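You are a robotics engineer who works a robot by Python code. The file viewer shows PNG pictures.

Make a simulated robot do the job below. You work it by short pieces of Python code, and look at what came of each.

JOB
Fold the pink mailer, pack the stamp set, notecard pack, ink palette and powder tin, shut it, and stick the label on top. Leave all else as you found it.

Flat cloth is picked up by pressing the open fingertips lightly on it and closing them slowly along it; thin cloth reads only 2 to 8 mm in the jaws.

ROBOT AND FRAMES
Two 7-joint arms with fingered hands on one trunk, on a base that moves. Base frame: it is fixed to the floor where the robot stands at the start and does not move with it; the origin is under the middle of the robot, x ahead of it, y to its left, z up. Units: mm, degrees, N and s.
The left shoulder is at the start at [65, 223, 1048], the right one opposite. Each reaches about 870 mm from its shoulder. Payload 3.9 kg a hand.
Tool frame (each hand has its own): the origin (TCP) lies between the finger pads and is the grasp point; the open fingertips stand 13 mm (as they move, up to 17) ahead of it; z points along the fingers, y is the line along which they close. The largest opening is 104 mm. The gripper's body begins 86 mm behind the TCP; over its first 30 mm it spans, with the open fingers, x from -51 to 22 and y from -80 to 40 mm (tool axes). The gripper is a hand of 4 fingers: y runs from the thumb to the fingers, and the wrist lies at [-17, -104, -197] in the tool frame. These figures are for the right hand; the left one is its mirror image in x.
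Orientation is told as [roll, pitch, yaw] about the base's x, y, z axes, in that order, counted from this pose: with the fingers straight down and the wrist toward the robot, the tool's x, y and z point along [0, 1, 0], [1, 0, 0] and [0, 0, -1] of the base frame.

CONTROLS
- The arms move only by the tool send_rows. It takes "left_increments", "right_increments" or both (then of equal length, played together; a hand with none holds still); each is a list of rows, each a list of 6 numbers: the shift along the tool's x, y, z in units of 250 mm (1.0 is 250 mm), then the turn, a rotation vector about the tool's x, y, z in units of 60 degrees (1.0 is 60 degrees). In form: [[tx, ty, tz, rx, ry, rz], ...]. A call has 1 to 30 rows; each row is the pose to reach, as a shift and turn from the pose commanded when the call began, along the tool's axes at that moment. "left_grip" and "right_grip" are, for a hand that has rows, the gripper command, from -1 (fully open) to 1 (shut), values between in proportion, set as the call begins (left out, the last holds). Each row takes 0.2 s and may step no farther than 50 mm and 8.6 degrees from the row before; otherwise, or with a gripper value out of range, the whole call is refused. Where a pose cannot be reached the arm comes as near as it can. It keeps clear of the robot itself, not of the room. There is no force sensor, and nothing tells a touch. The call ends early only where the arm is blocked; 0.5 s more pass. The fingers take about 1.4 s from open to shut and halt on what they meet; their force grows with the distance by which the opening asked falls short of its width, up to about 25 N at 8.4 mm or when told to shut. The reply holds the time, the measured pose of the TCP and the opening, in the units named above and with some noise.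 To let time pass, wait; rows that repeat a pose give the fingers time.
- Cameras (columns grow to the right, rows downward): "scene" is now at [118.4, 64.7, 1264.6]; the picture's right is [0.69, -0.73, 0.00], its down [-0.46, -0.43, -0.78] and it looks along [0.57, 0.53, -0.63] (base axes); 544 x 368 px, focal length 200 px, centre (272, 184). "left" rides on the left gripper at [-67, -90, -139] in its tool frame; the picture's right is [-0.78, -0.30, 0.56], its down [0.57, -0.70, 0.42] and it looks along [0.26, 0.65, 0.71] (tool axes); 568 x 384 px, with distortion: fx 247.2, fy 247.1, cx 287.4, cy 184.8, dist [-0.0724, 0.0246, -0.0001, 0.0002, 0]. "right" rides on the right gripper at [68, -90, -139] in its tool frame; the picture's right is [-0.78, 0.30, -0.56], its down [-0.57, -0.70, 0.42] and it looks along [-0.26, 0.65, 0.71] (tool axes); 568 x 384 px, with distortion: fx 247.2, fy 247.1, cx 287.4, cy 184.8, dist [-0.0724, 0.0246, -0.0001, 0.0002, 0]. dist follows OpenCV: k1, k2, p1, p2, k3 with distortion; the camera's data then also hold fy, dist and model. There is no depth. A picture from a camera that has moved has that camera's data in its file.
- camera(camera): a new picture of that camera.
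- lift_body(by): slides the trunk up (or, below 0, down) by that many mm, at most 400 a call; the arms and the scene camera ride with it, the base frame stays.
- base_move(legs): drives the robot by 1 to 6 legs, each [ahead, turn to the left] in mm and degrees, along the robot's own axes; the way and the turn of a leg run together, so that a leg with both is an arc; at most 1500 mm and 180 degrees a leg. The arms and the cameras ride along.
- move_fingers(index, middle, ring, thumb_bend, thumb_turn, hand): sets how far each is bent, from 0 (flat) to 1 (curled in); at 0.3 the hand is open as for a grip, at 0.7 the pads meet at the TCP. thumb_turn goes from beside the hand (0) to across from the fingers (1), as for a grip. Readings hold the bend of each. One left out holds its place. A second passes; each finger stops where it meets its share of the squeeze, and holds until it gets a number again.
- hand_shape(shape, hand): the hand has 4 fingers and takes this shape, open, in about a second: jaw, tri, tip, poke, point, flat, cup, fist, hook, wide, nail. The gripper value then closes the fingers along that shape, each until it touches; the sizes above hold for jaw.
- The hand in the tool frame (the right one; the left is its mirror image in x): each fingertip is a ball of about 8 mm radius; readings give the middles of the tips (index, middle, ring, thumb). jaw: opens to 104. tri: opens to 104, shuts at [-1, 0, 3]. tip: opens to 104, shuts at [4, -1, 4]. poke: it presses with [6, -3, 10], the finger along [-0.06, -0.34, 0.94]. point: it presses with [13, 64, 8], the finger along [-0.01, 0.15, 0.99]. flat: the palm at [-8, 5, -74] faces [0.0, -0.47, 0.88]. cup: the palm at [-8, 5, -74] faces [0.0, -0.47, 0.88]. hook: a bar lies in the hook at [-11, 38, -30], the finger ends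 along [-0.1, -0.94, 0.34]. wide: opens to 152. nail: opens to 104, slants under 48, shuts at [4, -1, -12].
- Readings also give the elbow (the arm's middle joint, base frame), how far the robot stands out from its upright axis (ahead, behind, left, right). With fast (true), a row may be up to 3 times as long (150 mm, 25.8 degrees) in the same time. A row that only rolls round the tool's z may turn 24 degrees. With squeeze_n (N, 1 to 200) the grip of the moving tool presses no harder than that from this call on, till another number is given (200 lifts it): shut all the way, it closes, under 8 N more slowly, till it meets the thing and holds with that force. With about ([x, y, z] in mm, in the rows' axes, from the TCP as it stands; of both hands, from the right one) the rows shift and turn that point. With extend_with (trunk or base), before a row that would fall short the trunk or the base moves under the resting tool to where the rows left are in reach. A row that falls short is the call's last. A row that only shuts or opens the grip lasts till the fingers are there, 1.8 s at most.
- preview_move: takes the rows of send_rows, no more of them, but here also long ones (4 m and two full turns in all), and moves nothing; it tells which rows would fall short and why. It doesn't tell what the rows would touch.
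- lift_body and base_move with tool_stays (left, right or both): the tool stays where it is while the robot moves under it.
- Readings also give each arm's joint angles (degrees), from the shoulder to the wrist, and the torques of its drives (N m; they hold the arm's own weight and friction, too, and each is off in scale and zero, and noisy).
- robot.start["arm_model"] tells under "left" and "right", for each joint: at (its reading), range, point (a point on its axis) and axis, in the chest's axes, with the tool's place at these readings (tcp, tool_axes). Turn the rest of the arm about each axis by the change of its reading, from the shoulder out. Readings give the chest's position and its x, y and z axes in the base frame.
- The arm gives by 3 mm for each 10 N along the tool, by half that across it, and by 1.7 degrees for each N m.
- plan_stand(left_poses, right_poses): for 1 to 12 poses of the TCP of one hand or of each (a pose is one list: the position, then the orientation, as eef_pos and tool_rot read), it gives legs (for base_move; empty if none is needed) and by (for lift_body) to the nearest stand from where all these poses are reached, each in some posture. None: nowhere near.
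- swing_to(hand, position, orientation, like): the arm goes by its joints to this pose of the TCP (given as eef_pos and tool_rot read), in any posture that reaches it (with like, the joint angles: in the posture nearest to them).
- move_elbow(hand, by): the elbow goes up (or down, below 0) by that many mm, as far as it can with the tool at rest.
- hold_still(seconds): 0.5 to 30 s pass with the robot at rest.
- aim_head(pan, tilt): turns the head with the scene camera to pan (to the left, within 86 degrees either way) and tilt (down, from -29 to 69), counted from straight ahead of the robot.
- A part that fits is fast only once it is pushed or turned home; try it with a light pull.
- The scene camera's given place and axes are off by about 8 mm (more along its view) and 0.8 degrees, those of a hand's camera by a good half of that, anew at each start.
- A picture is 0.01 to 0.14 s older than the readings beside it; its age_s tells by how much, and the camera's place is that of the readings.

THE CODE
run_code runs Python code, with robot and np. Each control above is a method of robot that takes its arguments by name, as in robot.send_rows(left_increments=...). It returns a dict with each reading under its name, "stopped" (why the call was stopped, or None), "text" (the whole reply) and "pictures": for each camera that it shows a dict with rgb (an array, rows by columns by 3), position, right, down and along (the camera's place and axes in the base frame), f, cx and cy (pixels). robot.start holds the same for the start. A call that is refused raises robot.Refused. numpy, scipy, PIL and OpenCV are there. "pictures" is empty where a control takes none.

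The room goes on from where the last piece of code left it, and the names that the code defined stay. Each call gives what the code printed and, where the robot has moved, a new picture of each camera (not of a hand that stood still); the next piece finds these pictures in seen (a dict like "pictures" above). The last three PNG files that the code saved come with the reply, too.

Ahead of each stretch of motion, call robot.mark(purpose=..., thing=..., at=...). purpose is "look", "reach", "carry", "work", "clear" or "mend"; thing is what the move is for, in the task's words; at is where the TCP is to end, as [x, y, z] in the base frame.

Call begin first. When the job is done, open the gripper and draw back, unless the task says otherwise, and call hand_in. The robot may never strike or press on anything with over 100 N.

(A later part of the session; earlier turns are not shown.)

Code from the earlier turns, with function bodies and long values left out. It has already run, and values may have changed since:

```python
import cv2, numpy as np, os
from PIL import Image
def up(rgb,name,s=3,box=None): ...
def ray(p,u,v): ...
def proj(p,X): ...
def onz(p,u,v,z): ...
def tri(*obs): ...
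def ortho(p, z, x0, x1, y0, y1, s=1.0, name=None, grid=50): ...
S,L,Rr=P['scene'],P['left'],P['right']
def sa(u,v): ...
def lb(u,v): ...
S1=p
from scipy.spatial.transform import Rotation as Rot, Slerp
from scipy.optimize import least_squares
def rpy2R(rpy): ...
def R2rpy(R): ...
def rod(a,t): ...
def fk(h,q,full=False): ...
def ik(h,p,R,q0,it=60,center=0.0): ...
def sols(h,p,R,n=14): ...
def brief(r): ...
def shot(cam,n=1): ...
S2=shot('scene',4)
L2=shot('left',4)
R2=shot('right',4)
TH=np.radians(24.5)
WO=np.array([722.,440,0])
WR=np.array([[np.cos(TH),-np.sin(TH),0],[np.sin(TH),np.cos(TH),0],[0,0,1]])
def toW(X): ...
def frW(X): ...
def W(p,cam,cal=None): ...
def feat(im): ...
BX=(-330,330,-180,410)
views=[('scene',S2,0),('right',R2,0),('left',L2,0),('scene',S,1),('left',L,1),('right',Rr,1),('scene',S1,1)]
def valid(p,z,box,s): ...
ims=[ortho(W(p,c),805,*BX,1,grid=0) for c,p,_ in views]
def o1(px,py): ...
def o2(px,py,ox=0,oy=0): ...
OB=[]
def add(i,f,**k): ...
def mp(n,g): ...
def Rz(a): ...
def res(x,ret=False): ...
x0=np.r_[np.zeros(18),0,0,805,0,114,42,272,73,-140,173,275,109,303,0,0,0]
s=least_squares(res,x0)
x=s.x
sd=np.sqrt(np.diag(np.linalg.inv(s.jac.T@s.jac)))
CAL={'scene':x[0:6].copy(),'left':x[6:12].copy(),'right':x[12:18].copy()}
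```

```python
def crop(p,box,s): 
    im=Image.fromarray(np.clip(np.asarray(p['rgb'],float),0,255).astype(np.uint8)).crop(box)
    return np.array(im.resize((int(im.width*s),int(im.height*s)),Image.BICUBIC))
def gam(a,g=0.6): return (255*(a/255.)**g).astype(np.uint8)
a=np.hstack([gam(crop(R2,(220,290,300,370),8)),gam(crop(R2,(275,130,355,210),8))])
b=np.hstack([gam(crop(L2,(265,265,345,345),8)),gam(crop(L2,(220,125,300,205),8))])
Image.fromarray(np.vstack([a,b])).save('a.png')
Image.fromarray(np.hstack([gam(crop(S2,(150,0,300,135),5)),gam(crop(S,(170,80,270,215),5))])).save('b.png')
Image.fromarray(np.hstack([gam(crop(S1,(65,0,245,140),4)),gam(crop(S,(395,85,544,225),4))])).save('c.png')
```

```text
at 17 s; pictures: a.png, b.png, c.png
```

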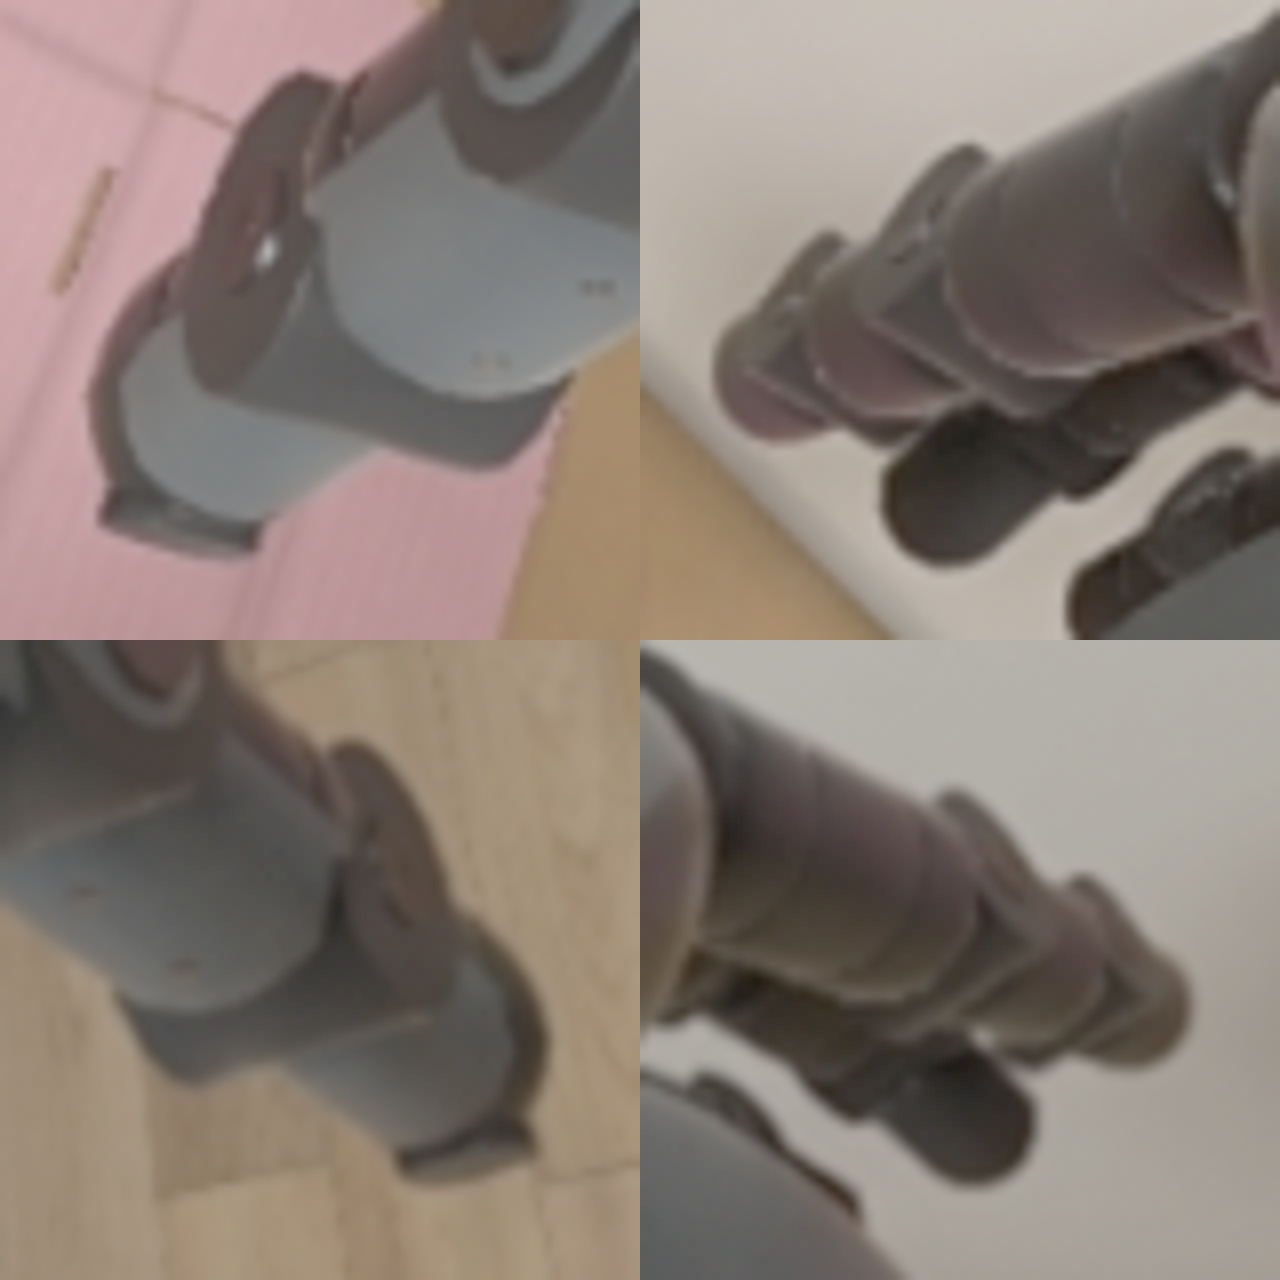

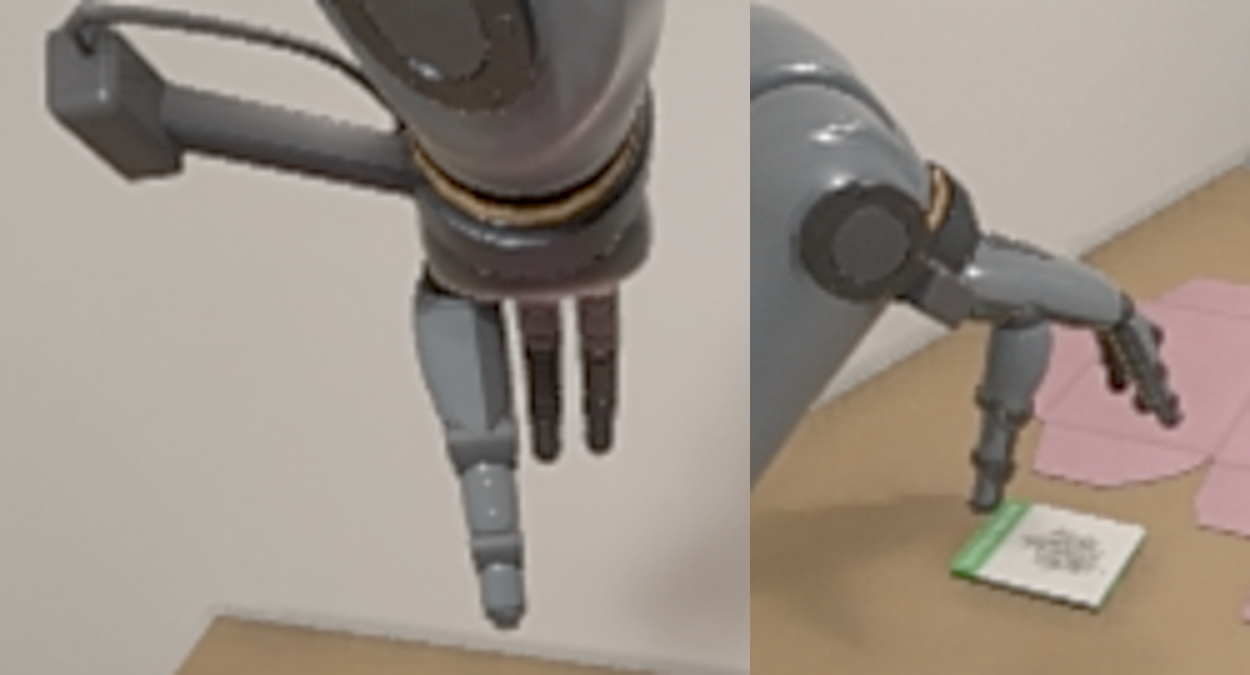

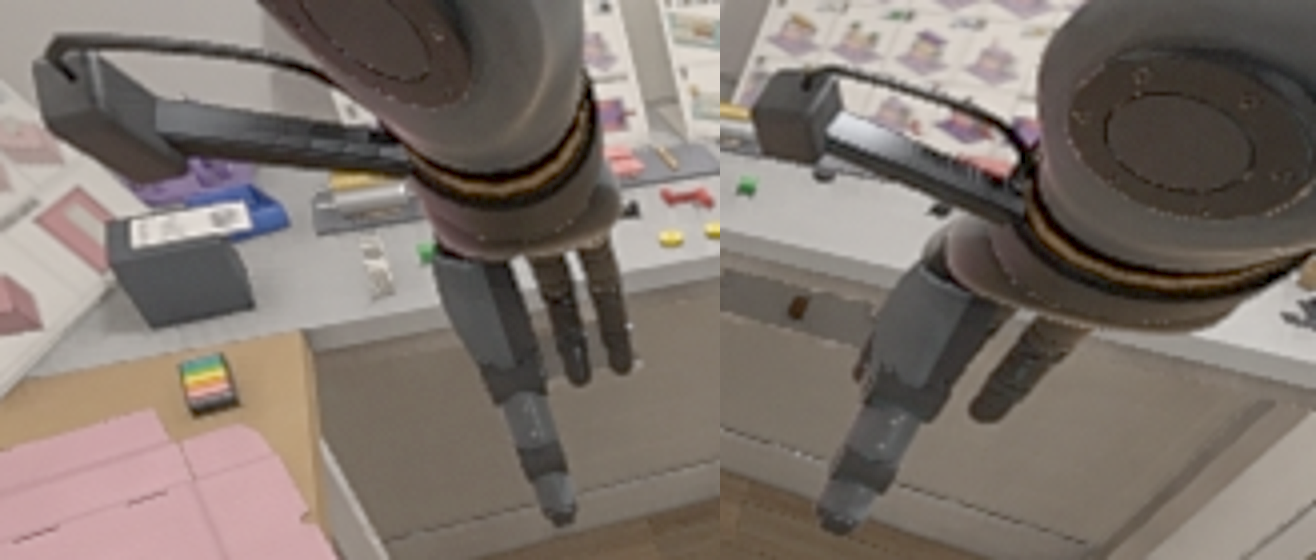

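```python
D0=np.array([[-1,0,0],[0,1,0],[0,0,-1.]]).T
def Rx(a): return Rot.from_euler('x',a,degrees=True).as_matrix()
def Ry(a): return Rot.from_euler('y',a,degrees=True).as_matrix()
def ori(yaw,beta=0,gam_=0): return Rz(yaw)@Ry(gam_)@D0@Rx(beta)
last=robot.hold_still(seconds=0.5)
def meas(h,r=None):
    r=r or last
    return toW(r[h+'_eef_pos']),WR.T@rpy2R(r[h+'_tool_rot'])
def tips(h,r=None):
    r=r or last; p,R=meas(h,r); return p+np.array(r[h+'_fingertips'])@R.T
def chest(r=None,dz=0):
    r=r or last; return toW(r['chest position'])+[0,0,dz],WR.T@np.array(r['chest axes']).T
def ikW(h,p,R,q0=None,dz=0,center=10):
    c,A=chest(dz=dz); q0=last[h+'_joint angles'] if q0 is None else q0
    return ik(h,A.T@(np.array(p,float)-c),A.T@R,q0,center=center)
def solsW(h,p,R,dz=0,n=10):
    c,A=chest(dz=dz); return [(q.round().astype(int).tolist(),(A@fk(h,q,True)[2][3]+c).round().astype(int).tolist()) for q in sols(h,A.T@(np.array(p,float)-c),A.T@R,n)]
print(chest(),meas('left'),meas('right'))
# nail edge of the thumb
for cam,p,pts in(('right',R2,[(232.5,355),(251.5,358)]),('left',L2,[(315,331),(331.5,328)])):
    pt,Rt=meas(cam); q=W(p,cam)
    for (u,v) in pts:
        o,d=ray(q,u,v); o=Rt.T@(o-pt); d=Rt.T@d
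        print(cam,[(o+d*(z-o[2])/d[2]).round(1) for z in(8,11,14)])
    print(proj(q,tips(cam)))
print('card',tri((W(S2,'scene'),360+42/7,115+593/7),(W(L,'left'),*lb(428,297)[1:]),(W(R2,'right'),323,355)), tri((W(S2,'scene'),360+355/7,115+35/7),(W(L,'left'),*lb(82,207)[1:]),(W(S,'scene'),*sa(573,140)[1:])),tri((W(S,'scene'),*sa(820,100)[1:]),(W(L,'left'),*lb(195,43)[1:])), onz(W(S2,'scene'),360+978/7,115+1000/7,800))
for dz in(0,80):
  print('dz',dz)
  for nm,h,p,o in[('Rhold','right',[70,-10,812],(80,-25)),('Rscoop','right',[285,0,812],(-90,37)),('Rpinch','right',[117,0,830],(-90,0)),('Rpinch2','right',[117,0,830],(90,0)),('Lfront','left',[-105,-110,835],(-20,-50)),('Lscoop','left',[-285,0,812],(90,37)),('Lpinch','left',[-117,0,830],(90,0))]:
    print(nm,solsW(h,p,ori(*o),dz,8))
```

```text
(array([   8.67, -491.23, 1248.1 ]), array([[ 0.02, -1.  , -0.  ],
       [ 1.  ,  0.02,  0.  ],
       [-0.  , -0.  ,  1.  ]])) (array([-438.09,  -98.5 , 1139.8 ]), array([[-1.  ,  0.02,  0.  ],
       [ 0.02,  1.  ,  0.  ],
       [ 0.  ,  0.  , -1.  ]])) (array([ -21.33,   24.34, 1218.6 ]), array([[-1.  ,  0.02,  0.  ],
       [ 0.02,  1.  , -0.  ],
       [-0.  ,  0.  , -1.  ]]))
right [array([  3.5, -71.3,   8. ]), array([  2.2, -71.1,  11. ]), array([  0.9, -70.9,  14. ])]
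right [array([ -7.7, -69. ,   8. ]), array([ -9.2, -68.7,  11. ]), array([-10.7, -68.5,  14. ])]
[[294.11 174.45]
 [313.76 189.45]
 [337.96 203.73]
 [252.47 336.1 ]]
left [array([  8.1, -65.4,   8. ]), array([  9.6, -64.8,  11. ]), array([ 11.1, -64.3,  14. ])]
left [array([ -2.7, -67.9,   8. ]), array([ -1.4, -67.4,  11. ]), array([ -0.1, -66.9,  14. ])]
[[278.57 168.75]
 [258.66 184.62]
 [236.76 197.46]
 [316.93 316.59]]
card (array([378.3,  47.8, 801.3]), [1.9, 0.9, 2.0]) (array([ 460.1,  174.9, 1063.4]), [1.5, 2.0, 3.5]) (array([ 805.4,  -54.6, 1065.3]), [3.3, 3.3]) [ 733.94 -179.89  800.  ]
dz 0
Rhold [([80, 47, -122, 82, -143, -35, -140], [369, -152, 1242]), ([32, 52, -69, 83, -34, 34, 72], [432, -277, 1091]), ([6, 22, -19, 99, 78, -66, -67], [332, -365, 981]), ([10, 27, -23, 77, -85, 61, 90], [352, -347, 994])]
Rscoop [([46, 71, -72, 88, -99, 62, -64], [480, -271, 1196]), ([96, -21, 140, 86, -85, -57, 37], [75, -162, 1222]), ([8, 7, 0, 98, 8, -106, 93], [270, -356, 968]), ([13, 51, -32, 106, 49, -88, 125], [444, -344, 1064]), ([18, -19, 43, 102, 154, 102, -131], [154, -321, 987])]
Rpinch [([85, 26, -109, 75, -98, 87, -23], [262, -118, 1239]), ([14, -16, -24, 77, -42, -112, 111], [140, -334, 987])]
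Rpinch2 [([105, 32, -144, 85, -148, -31, -123], [273, -126, 1336]), ([27, 43, -42, 102, 78, -66, -50], [408, -280, 1063]), ([68, 57, -104, 85, -39, 34, 91], [420, -191, 1216]), ([27, 41, -37, 80, -96, 68, 107], [398, -275, 1057])]
Lfront [([-44, 20, -31, 119, 18, 16, -21], [-280, -611, 1036]), ([-47, 7, -25, 111, -23, 22, 14], [-219, -619, 1032]), ([-49, 4, -11, 125, 111, -23, -114], [-207, -625, 1037]), ([-6, 62, -65, 128, 94, 53, -65], [-456, -424, 1089]), ([6, 63, -78, 107, -94, -60, 139], [-455, -381, 1092])]
Lscoop [([9, 55, -28, 107, 52, -86, 124], [-437, -346, 1076]), ([20, -19, 50, 104, 154, 102, -135], [-132, -309, 989]), ([6, 9, 4, 99, 9, -106, 90], [-256, -353, 967]), ([28, 71, -50, 88, -105, 68, -68], [-467, -296, 1165])]
Lpinch [([12, -15, -20, 81, -45, -111, 108], [-124, -339, 982]), ([57, 37, -84, 101, 55, -110, 170], [-316, -159, 1133]), ([85, 32, -110, 80, -99, 86, -21], [-259, -111, 1245])]
dz 80
Rhold [([69, 37, -122, 64, -142, -41, -143], [337, -151, 1253]), ([76, -21, 135, 65, -35, -90, -142], [102, -176, 1219]), ([8, 16, -18, 83, 79, -65, -81], [303, -355, 1055]), ([18, 31, -44, 61, -61, 50, 72], [360, -315, 1089]), ([31, 42, -74, 67, -24, 37, 57], [395, -271, 1138])]
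Rscoop [([42, 62, -75, 75, -101, 55, -67], [457, -258, 1233]), ([9, 34, -26, 91, 34, -85, 114], [383, -357, 1088]), ([7, 8, -3, 86, 9, -92, 93], [273, -362, 1047]), ([17, -18, 46, 90, 156, 89, -130], [160, -326, 1064]), ([81, -21, 133, 75, -80, -53, 41], [96, -168, 1242])]
Rpinch [([74, 19, -108, 62, -105, 84, -25], [243, -130, 1253]), ([16, -11, -29, 65, -33, -104, 122], [160, -326, 1064])]
Rpinch2 [([91, 27, -142, 72, -148, -31, -126], [266, -117, 1341]), ([26, 38, -47, 90, 77, -59, -59], [387, -278, 1127])]
Lfront [([-26, 36, -45, 107, 57, 34, -44], [-361, -528, 1102]), ([-42, -6, -2, 107, 117, -37, -127], [-170, -589, 1093]), ([-38, 10, -27, 97, -3, 29, -2], [-240, -584, 1088]), ([6, 52, -79, 88, -100, -62, 148], [-421, -378, 1129])]
Lscoop [([5, 35, -21, 92, 34, -85, 111], [-367, -360, 1088]), ([31, 64, -61, 76, -105, 58, -71], [-445, -276, 1218]), ([74, -21, 123, 76, -71, -59, 39], [-76, -171, 1217]), ([6, 7, 4, 87, 7, -93, 89], [-248, -357, 1046])]
Lpinch [([12, -10, -25, 70, -35, -104, 119], [-146, -333, 1057])]
at 18 s; pictures: scene
```

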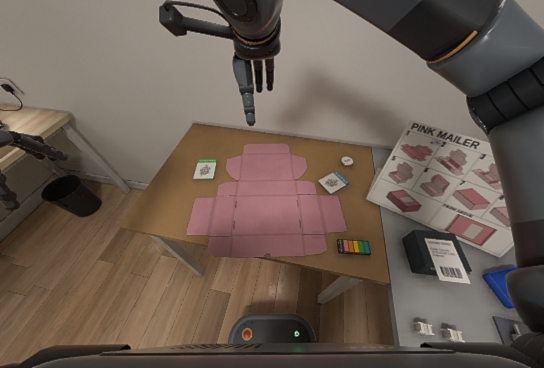

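```python
TIPOB=[('right',R2,tips('right')[3],(246.4,338.9)),('right',R2,tips('right')[0],(291.4,176.4)),('right',R2,tips('right')[1],(312.6,192)),
       ('left',L2,tips('left')[3],(318.2,314.5)),('left',L2,tips('left')[0],(280.8,170.1)),('left',L2,tips('left')[1],(261,184.8))]
def res2(x):
    cal={'left':x[6:12],'right':x[12:18]}
    return np.r_[res(x),np.concatenate([(proj(W(p,c,cal[c]),X)-uv)/1.5 for c,p,X,uv in TIPOB])]
s=least_squares(res2,x); x=s.x; sd=np.sqrt(np.diag(np.linalg.inv(s.jac.T@s.jac)))
print(x[:18].reshape(3,6),x[18:22],sd[18:22],x[22:31],x[31:],res(x,True).std()*0.5,res2(x)[-12:]*1.5,sep='\n')
CAL={'scene':x[0:6].copy(),'left':x[6:12].copy(),'right':x[12:18].copy()}
from scipy.interpolate import PchipInterpolator
from scipy.spatial.transform import RotationSpline
CMD={}
def sync(*hs):
    for h in hs or('left','right'): CMD[h]=meas(h)
def mark(purpose,thing,at=None):
    if at is None: robot.mark(purpose=purpose,thing=thing)
    else: robot.mark(purpose=purpose,thing=thing,at=[float(a) for a in frW(at).round()])
def show(r=None,hs=('left','right')):
    r=r or last
    print('t',r['t'],'stopped:',r['stopped'])
    for h in hs:
        p,R=meas(h,r); e=p-CMD[h][0]; er=np.degrees(Rot.from_matrix(R@CMD[h][1].T).as_rotvec())
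        print(' ',h,p.round(1),'err',e.round(1),er.round(1),'w',r[h+'_gripper_width'],'q',np.round(r[h+'_joint angles']).astype(int).tolist(),'tq',r[h+'_joint torques'])
def keys(h,kf,start=None):
    # kf: list of (row index, position, rotation); smooth through them
    p0,Ra=start or CMD[h]
    ts=[0]+[k[0] for k in kf]; ps=[p0]+[np.array(k[1],float) for k in kf]; Rs=[Ra]
    for k in kf: Rs.append(Rs[-1] if k[2] is None else k[2])
    t=np.arange(1,ts[-1]+1); Pp=PchipInterpolator(ts,np.array(ps))(t)
    Q=Slerp(ts,Rot.from_matrix(np.array(Rs)))(t).as_matrix()
    return list(zip(Pp,Q))
def rows(h,poses,start=None):
    p0,Ra=start or CMD[h]
    return [[float(a) for a in np.r_[Ra.T@(p-p0)/250,np.degrees(Rot.from_matrix(Ra.T@R).as_rotvec())/60]] for p,R in poses]
def steps(h,poses):
    a=[CMD[h]]+list(poses)
    return (round(max(np.linalg.norm(b[0]-c[0]) for b,c in zip(a,a[1:])),1),round(max(np.degrees(Rot.from_matrix(b[1].T@c[1]).magnitude()) for b,c in zip(a,a[1:])),1))
def pad(L_,R_):
    n=max(len(L_ or []),len(R_ or [])); return {h:list(v)+[v[-1]]*(n-len(v)) for h,v in(('left',L_),('right',R_)) if v},n
def pre(L=None,R=None):
    d,n=pad(L,R); k=1 if n<=30 else 2
    print('steps',{h:steps(h,v) for h,v in d.items()},n)
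    r=robot.preview_move(**{h+'_increments':rows(h,v[::-1][::k][::-1]) for h,v in d.items()}); print(r['text'][:700]); return r
def go(L=None,R=None,lg=None,rg=None,quiet=False,**kw):
    global last
    d,n=pad(L,R)
    for h,v in d.items():
        st=steps(h,v); assert st[0]<=50 and st[1]<=8.6,(h,st)
    for i in range(0,n,30):
        a={h+'_increments':rows(h,v[i:i+30]) for h,v in d.items()}
        if lg is not None: a['left_grip']=float(lg)
        if rg is not None: a['right_grip']=float(rg)
        last=robot.send_rows(**a,**kw)
        for h,v in d.items(): CMD[h]=v[i:i+30][-1]
        if last['stopped']: print('STOPPED',last['text'][:600]); break
    if not quiet: show(hs=tuple(d))
    return last
def swing(h,p,R,like=None):
    global last
    k={} if like is None else {'like':[float(a) for a in like]}
    last=robot.swing_to(hand=h,position=[float(a) for a in frW(p)],orientation=[float(a) for a in R2rpy(WR@R)],**k)
    CMD[h]=(np.array(p,float),R); show()
mark('reach','pink mailer (hold its base panel)',[70,-10,822])
last=robot.lift_body(by=80); sync()
RH=ori(80,-25)
swing('right',[85,-12,900],RH,like=[15,25,-25,90,70,-65,-65]); print(last['text'][:200])
```

```text
[[-5.31 -0.59  4.3  -0.65  0.54  0.13]
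 [-0.82 -2.06 -6.04 -0.2  -0.05  0.2 ]
 [ 6.69 -3.48  7.21  0.14 -0.39 -0.09]]
[  0.61  -2.68 803.2   -0.16]
[0.91 0.82 1.55 0.13]
[ 114.86   42.13  271.94   73.33 -141.69  173.56  277.39  108.66  305.53]
[1.21 0.26 0.02]
0.29752909525636634
[ 1.55 -0.32  0.22  0.21 -1.26 -0.45  0.45  1.08 -0.53 -0.83 -0.55  0.14]
t 23.7 stopped: None
  left [-438.2 -100.  1219.3] err [ 0.7 -2.2  1.5] [0. 0. 0.] w 103.8 q [-15, 52, 48, 138, 70, -99, 13] tq [2.4, 10.65, 6.54, 1.43, -1.1, 1.03, -0.01]
  right [ 84.3 -11.6 900. ] err [-0.7  0.4  0. ] [ 0.2 -0.1 -0.1] w 103.8 q [5, 23, -17, 101, 79, -68, -67] tq [11.38, 0.94, 4.26, 10.59, 0.33, 0.3, 0.02]
t: 23.7
left_eef_pos: [364.7, 167.3, 1219.3]
left_tool_rot: [0.0, 0.0, 113.4]
left_gripper_width: 103.8
left_shape: jaw
left_bend: [0.3, 0.3, 0.3, 0.3, 0.98]
left_fingertips: [[-12.6, 59.6, 2.9], [11.
at 24 s; pictures: scene, right, left
```

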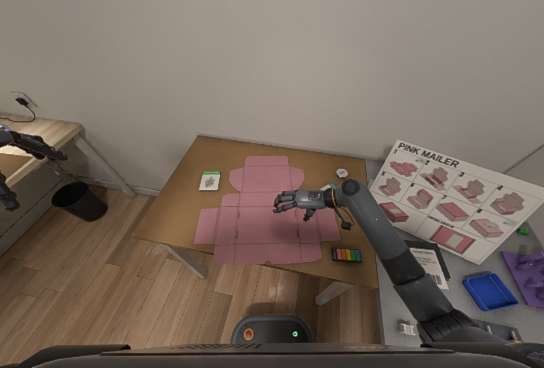

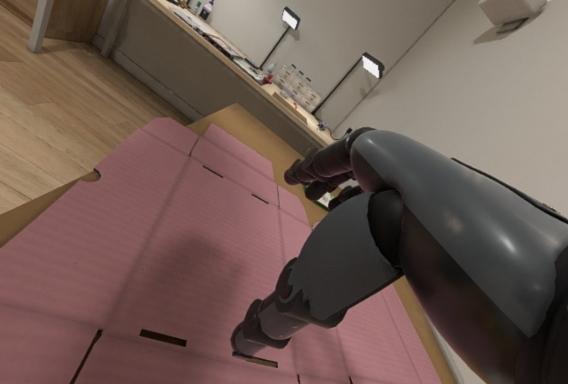

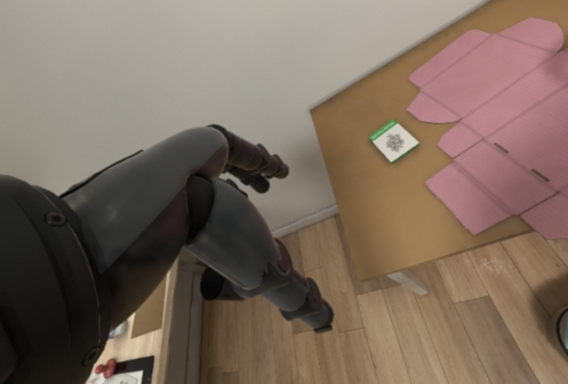

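```python
R3=shot('right',2); S3=shot('scene',4)
ortho(W(R3,'right'),803.2,-300,200,-180,130,2.6,'a.png',20)
Image.fromarray(gam(crop(S3,(360,130,544,275),7),0.8)).save('b.png')
```

```text
at 24 s; pictures: a.png, b.png
```

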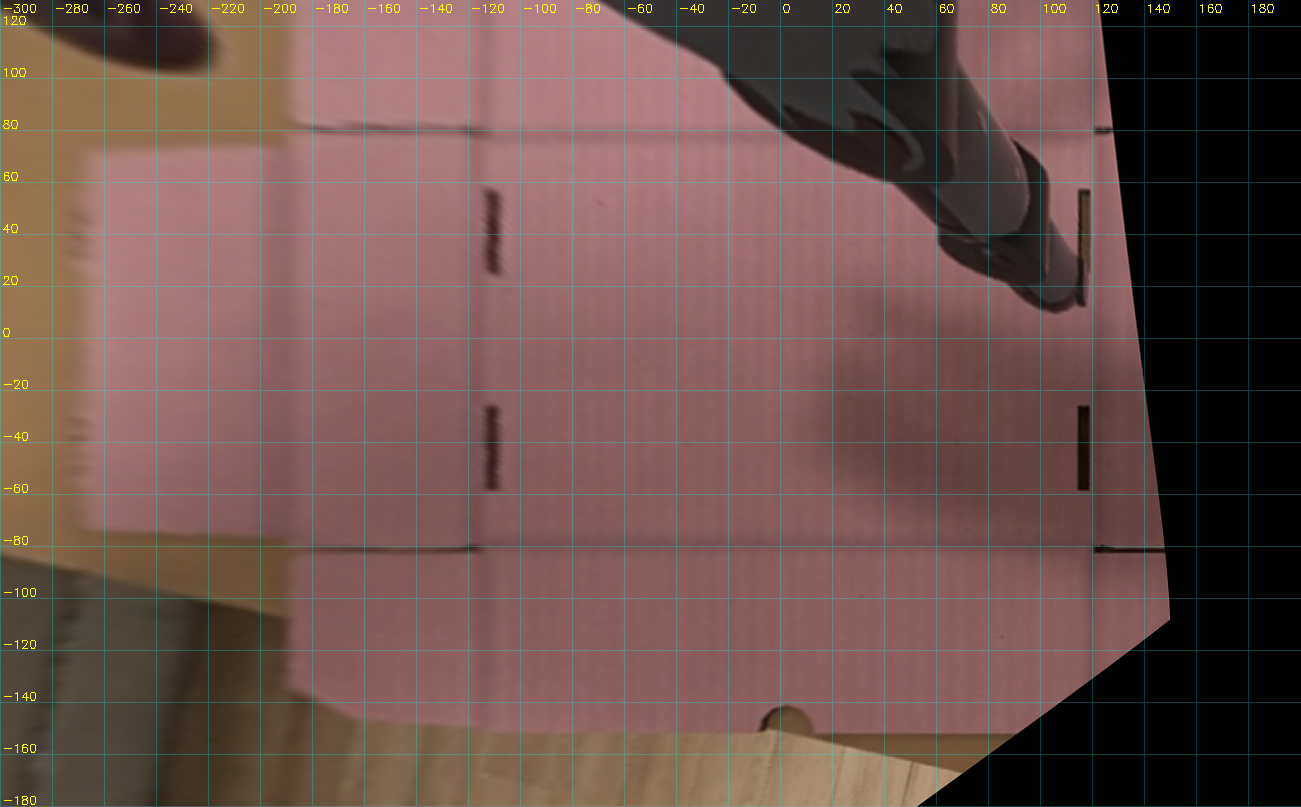

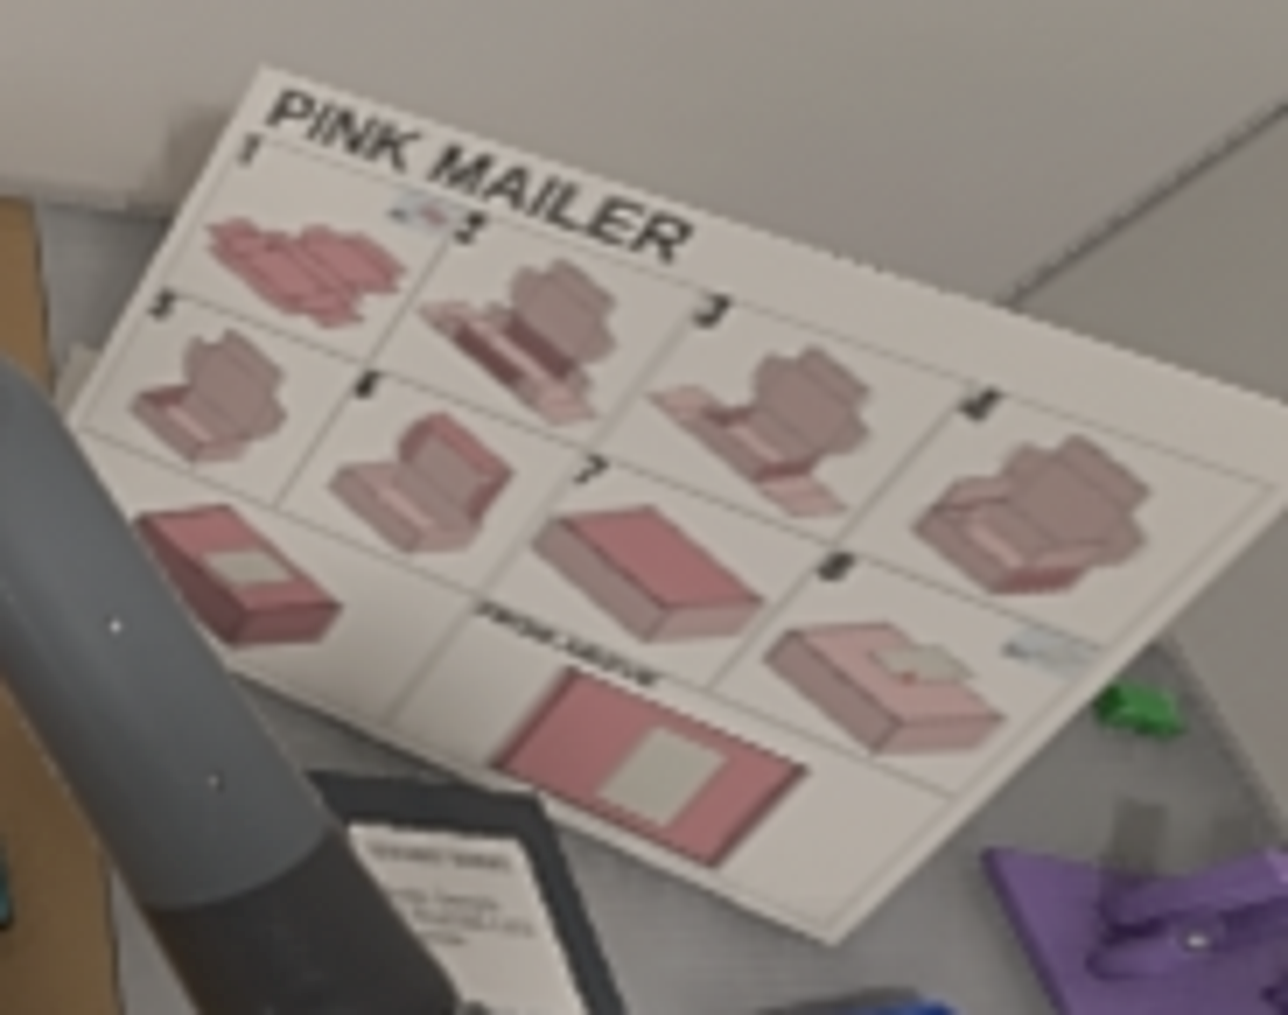

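```python
def addW(c,p,z,cal,**k):
    for n,xy in k.items(): OB.append((c,p,0,n,proj(W(p,c,cal),[*xy,z])))
addW('right',R3,803.2,CAL['right'],sLB=(-110.5,41),sLF=(-111,-42),sRB=(116.7,41),sRF=(116.7,-42.3),n=(2,-141.5),iLB=(-268,72),iLF=(-269,-73))
s=least_squares(res2,x); x=s.x; sd=np.sqrt(np.diag(np.linalg.inv(s.jac.T@s.jac)))
print(x[:18].reshape(3,6),x[18:22],sd[18:22],x[22:31],x[31:],res(x,True).std()*0.5,sep='\n')
CAL={'scene':x[0:6].copy(),'left':x[6:12].copy(),'right':x[12:18].copy()}
def at(pt,R,off): return np.array(pt,float)-R@np.array(off,float)
THM=np.array([0,-33,8.])   # thumb tip at half opening
sync('left')
LF=ori(-30,-48)
p_pre=at([-118,-178,790],LF,THM)
Lp=keys('left',[(9,[-270,-150,960],ori(-20,-30)),(16,p_pre+[-10,-12,25],LF),(19,p_pre,LF)])
Rp=keys('right',[(6,[74,-10,850],RH),(11,[72,-10,825],RH)])
pre(Lp,Rp);
```

```text
[[-4.56 -1.47  4.51 -0.63  0.46  0.04]
 [-0.86 -1.89 -5.41 -0.22 -0.12  0.04]
 [ 5.95 -3.96  6.89  0.3  -0.28 -0.16]]
[  0.68  -0.8  802.93  -0.03]
[0.51 0.35 0.73 0.11]
[ 115.07   42.03  272.48   73.33 -141.68  173.9   277.84  108.92  306.08]
[ 2.63 -0.82  0.01]
0.30952703256998043
steps {'left': (np.float64(39.7), np.float64(3.9)), 'right': (np.float64(10.2), np.float64(0.0))} 19
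left hand would fall short: row 2, 3, 4, 5, 6, 7, 8, 9, 10, 11, 12, 13, 14, 15, 16, 17, 18, 19 (row 2: joint 4 at its end (1 is at the shoulder); short by 28.0 mm and 3.0 degrees; another posture of the arm reaches the last pose; with extend_with the robot looks for a place from which the rows are in reach)
left fingertips at the last pose, as now bent (base frame): [[705.0, 285.0, 862.0], [683.0, 289.0, 862.0], [659.0, 288.0, 864.0], [686.0, 206.0, 774.0]]
right fingertips at the last pose, as now bent (base frame): [[742.0, 435.0, 847.0], [735.0, 457.0, 847.0], [730.0, 481.0, 850.0], [844.0, 474.0, 799.0]]
at 24 s; pictures: scene
```

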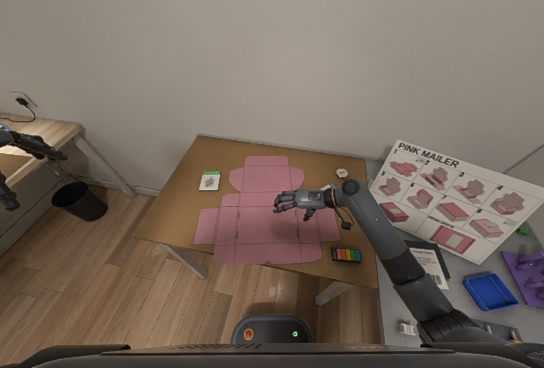

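```python
def track(h,poses,q0=None,verbose=True):
    q=np.array(last[h+'_joint angles'] if q0 is None else q0,float); out=[]
    c,A=chest()
    for i,(p,R) in enumerate(poses):
        q,e=ik(h,A.T@(p-c),A.T@R,q,it=12,center=1.0); out.append(q)
        if verbose and (i%3==0 or i==len(poses)-1 or e>2): print(i,q.round().astype(int).tolist(),round(e,1),(A@fk(h,q,True)[2][3]+c).round())
    return q
Lp=keys('left',[(5,[-400,-85,1050],ori(-8,-5)),(11,[-250,-130,900],ori(-25,-28)),(16,p_pre+[-10,-12,25],LF),(19,p_pre,LF)])
track('left',Lp); pre(Lp,Rp);
```

```text
0 [-19, 48, 44, 138, 66, -93, 10] 0.0 [-442. -475. 1156.]
3 [-27, 38, 30, 139, 53, -76, 1] 0.0 [-400. -520. 1128.]
6 [-36, 26, 18, 138, 48, -57, -15] 0.0 [-340. -569. 1111.]
9 [-46, 20, 4, 134, 59, -35, -42] 0.0 [-296. -616. 1125.]
12 [-50, 21, -5, 128, 96, -23, -85] 0.0 [-293. -633. 1140.]
15 [-50, 4, -2, 113, 117, -43, -121] 0.0 [-209. -628. 1119.]
18 [-46, 1, -2, 107, 116, -44, -123] 0.0 [-201. -609. 1103.]
steps {'left': (np.float64(39.6), np.float64(4.8)), 'right': (np.float64(10.2), np.float64(0.0))} 19
every row is in reach
left fingertips at the last pose, as now bent (base frame): [[705.0, 285.0, 862.0], [683.0, 289.0, 862.0], [659.0, 288.0, 864.0], [686.0, 206.0, 774.0]]
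right fingertips at the last pose, as now bent (base frame): [[742.0, 435.0, 847.0], [735.0, 457.0, 847.0], [730.0, 481.0, 850.0], [844.0, 474.0, 799.0]]
at 24 s; pictures: scene
```

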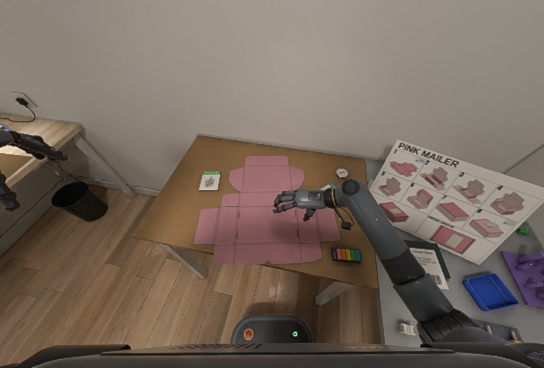

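```python
mark('reach','pink mailer (front wall)',p_pre)
go(Lp,Rp,lg=0.03,rg=0.9)
print(last['left_fingertips'],last['right_fingertips'],last['left_bend'],last['right_bend'])
print(tips('left'),tips('right'))
for z in (822.5,820,817.5):
    go(R=[(np.array([72,-10,z]),RH)]); print(last['right_fingertips'][3],tips('right')[3])
```

```text
t 27.8 stopped: None
  left [-110.5 -162.9  819.8] err [-0.6  1.1 -0.1] [ 0.   0.1 -0. ] w 50.4 q [-44, 10, -6, 106, 128, -39, -129] tq [-2.04, 1.75, 0.52, 4.81, 1.25, -0.94, 0.09]
  right [ 72.   -9.8 825.6] err [0.  0.2 0.6] [ 0.3 -0.1 -0.1] w 4.9 q [8, 19, -19, 87, 80, -64, -78] tq [12.25, -0.26, 3.52, 10.6, 0.39, 0.2, 0.03]
[[-10.6, 33.1, 3.8], [10.9, 33.4, 4.2], [31.9, 33.2, 0.0], [0.0, -33.7, 3.5]] [[7.6, 10.3, 4.0], [-11.3, 9.7, 3.9], [-30.5, 10.4, 0.7], [0.1, -10.8, 3.2]] [0.5, 0.51, 0.5, 0.51, 1.0] [0.68, 0.68, 0.68, 0.68, 1.0]
[[ -88.83 -146.63  841.84]
 [-107.19 -135.45  841.82]
 [-127.   -127.76  844.51]
 [-120.53 -180.19  792.41]] [[ 59.81 -15.39 826.27]
 [ 63.71   3.11 826.2 ]
 [ 67.78  21.87 829.49]
 [ 80.31 -11.39 818.15]]
t 28.3 stopped: None
  right [ 73.4  -9.7 822.5] err [1.4 0.3 0. ] [ 0.3 -0.1 -0.1] w 4.9 q [8, 19, -19, 86, 80, -64, -79] tq [12.2, -0.16, 3.46, 10.9, 0.44, 0.22, 0.03]
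[0.1, -10.8, 3.2] [ 81.69 -11.25 815.05]
t 28.8 stopped: None
  right [ 71.6 -10.3 821.3] err [-0.4 -0.3  1.3] [ 0.3 -0.1 -0.1] w 4.8 q [8, 18, -19, 85, 80, -64, -79] tq [11.69, -0.02, 3.09, 9.6, 0.34, 0.2, -0.03]
[0.1, -10.8, 3.2] [ 79.88 -11.86 813.85]
t 29.3 stopped: None
  right [ 73.9 -10.4 818.9] err [ 1.9 -0.4  1.4] [ 0.2 -0.2 -0.2] w 5.6 q [8, 18, -19, 85, 80, -64, -80] tq [10.61, -0.72, 1.71, 8.52, 0.04, 0.14, -0.02]
[-0.2, -10.3, 1.8] [ 82.44 -11.7  812.95]
at 29 s; pictures: scene, right, left
```

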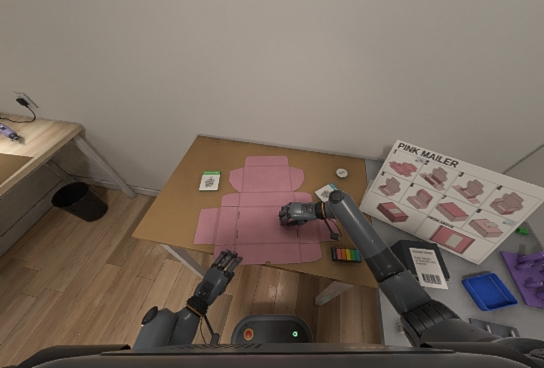

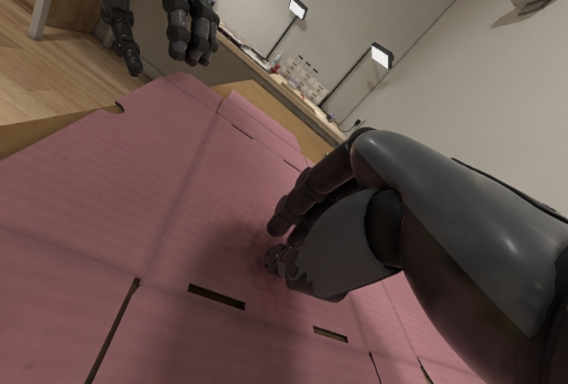

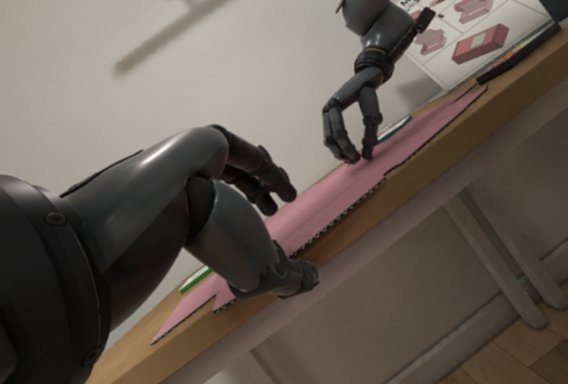

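```python
L4=shot('left',3); R4=shot('right',3)
Image.fromarray(gam(crop(L4,(140,180,400,360),5),0.8)).save('a.png')
Image.fromarray(gam(crop(L4,(300,50,540,200),5),0.8)).save('b.png')
Image.fromarray(gam(crop(R4,(70,0,330,150),5),0.8)).save('c.png')
print(proj(W(R4,'right'),tips('left')),proj(W(L4,'left'),tips('right')))
```

```text
[[174.58  52.44]
 [189.24  57.9 ]
 [200.64  58.41]
 [134.41  68.02]] [[357.52 158.24]
 [353.76 159.93]
 [349.13 159.8 ]
 [368.15 155.07]]
at 29 s; pictures: a.png, b.png, c.png
```

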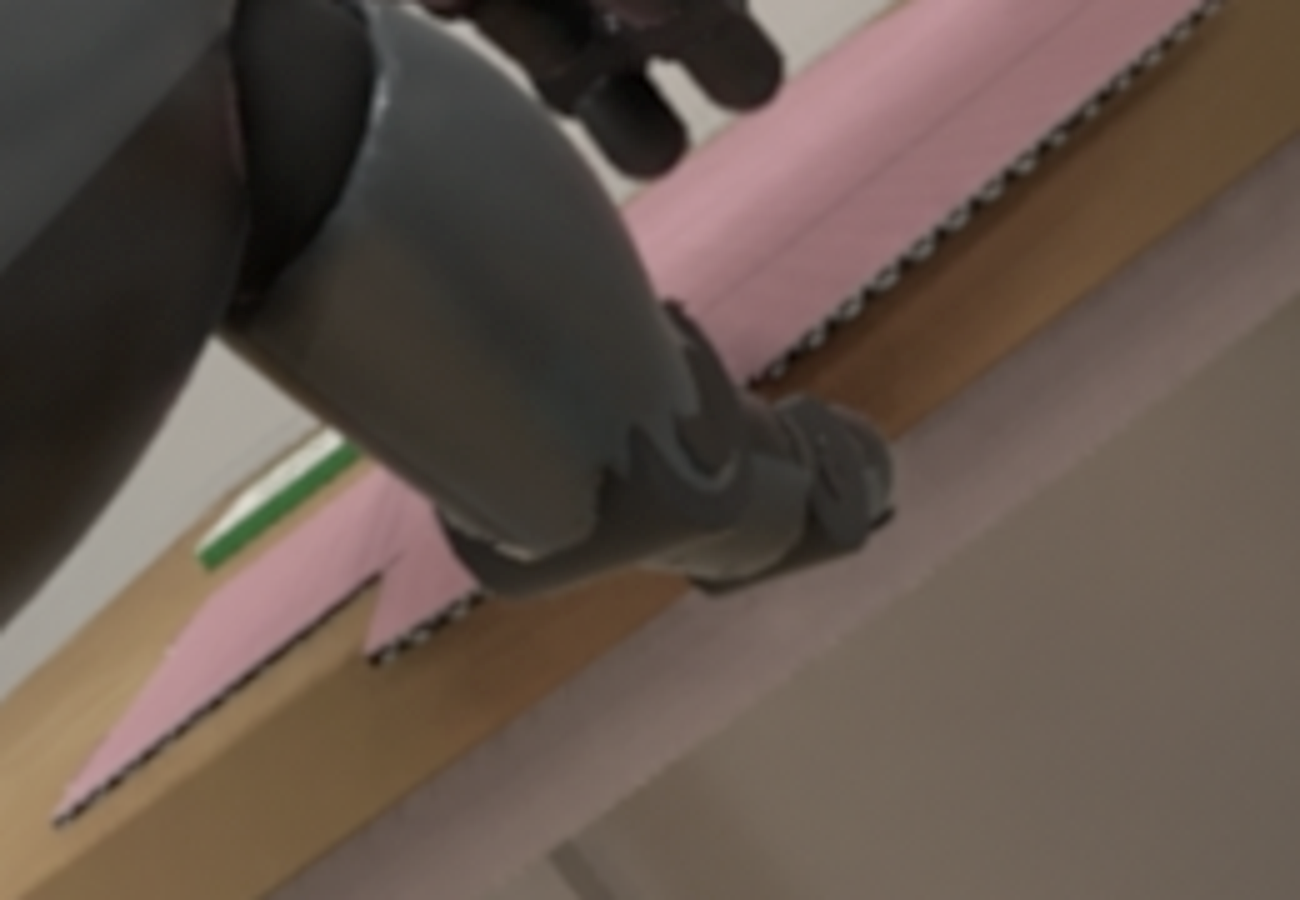

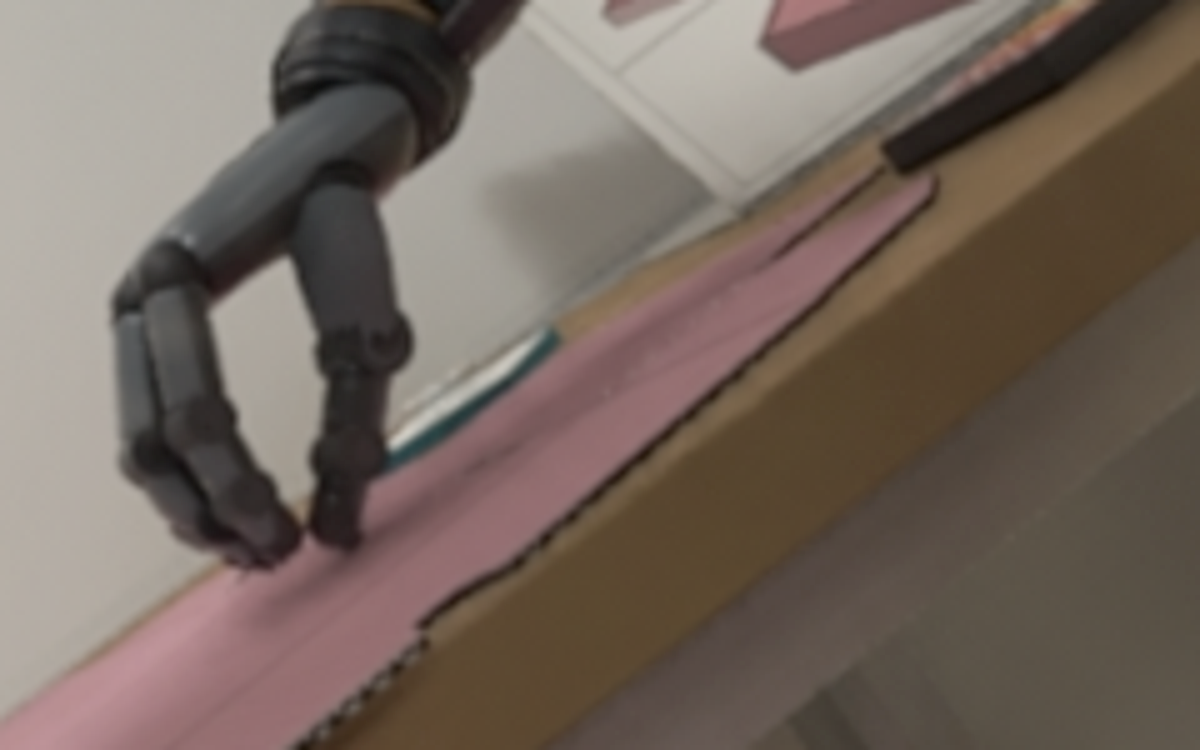

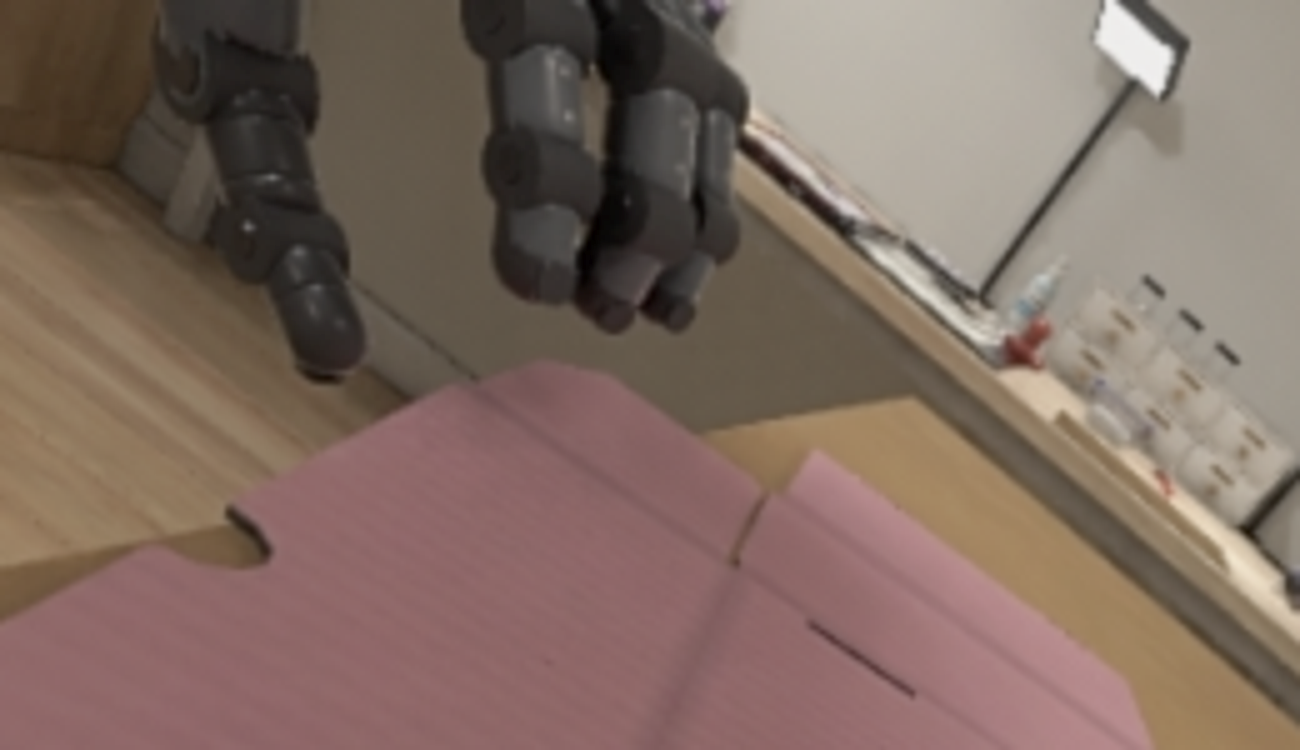

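```python
THM=np.array([0,-33.7,3.5])
def fwall(th,rho,u,off=9.5):
    t=np.radians(th); return np.array([u,-79.8-rho*np.cos(t)-off*np.sin(t),802+rho*np.sin(t)-off*np.cos(t)])
kf=[(2,at([-116,-160,783],LF,THM),LF),(4,at([-112,-146,783],LF,THM),LF)]
for i,th in enumerate(range(10,111,10)):
    kf.append((6+i,at(fwall(th,np.interp(th,[0,50],[65,56]),np.interp(th,[0,50],[-112,-95])),LF,THM),LF))
kf.append((18,kf[-1][1],LF))
Lp=keys('left',kf)
mark('work','pink mailer (fold up the front wall)',Lp[-1][0])
go(Lp,[(np.array([72,-10,816]),RH)])
R5=shot('right'); up(R5['rgb'],'a.png',2)
go(keys('left',[(4,at(fwall(85,56,-100),LF,THM),LF),(7,at([-125,-125,845],LF,THM),LF)]))
R6=shot('right'); up(R6['rgb'],'b.png',2)
```

```text
t 33.3 stopped: None
  left [-90.4 -57.3 881.3] err [-5.4 -5.  -4. ] [-0.1  0.5 -0.2] w 50.8 q [-28, 25, -17, 114, 124, -14, -112] tq [5.9, -3.25, 0.37, 9.5, 2.74, -2.55, 0.4]
  right [ 75.3  -3.2 831.5] err [ 3.3  6.8 15.5] [ 1.2 -0.3 -0.2] w 7.8 q [8, 19, -19, 86, 80, -64, -79] tq [-4.24, 0.28, -6.99, -4.18, -1.24, -2.36, 0.27]
t 35.2 stopped: None
  left [-116.5 -111.2  872.8] err [-1.5 -3.5  0.4] [0.2 0.1 0. ] w 48.8 q [-39, 20, -10, 116, 127, -25, -118] tq [-0.17, 2.39, 1.44, 5.03, 1.0, -0.68, 0.09]
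at 35 s; pictures: scene, right, left, a.png, b.png
```

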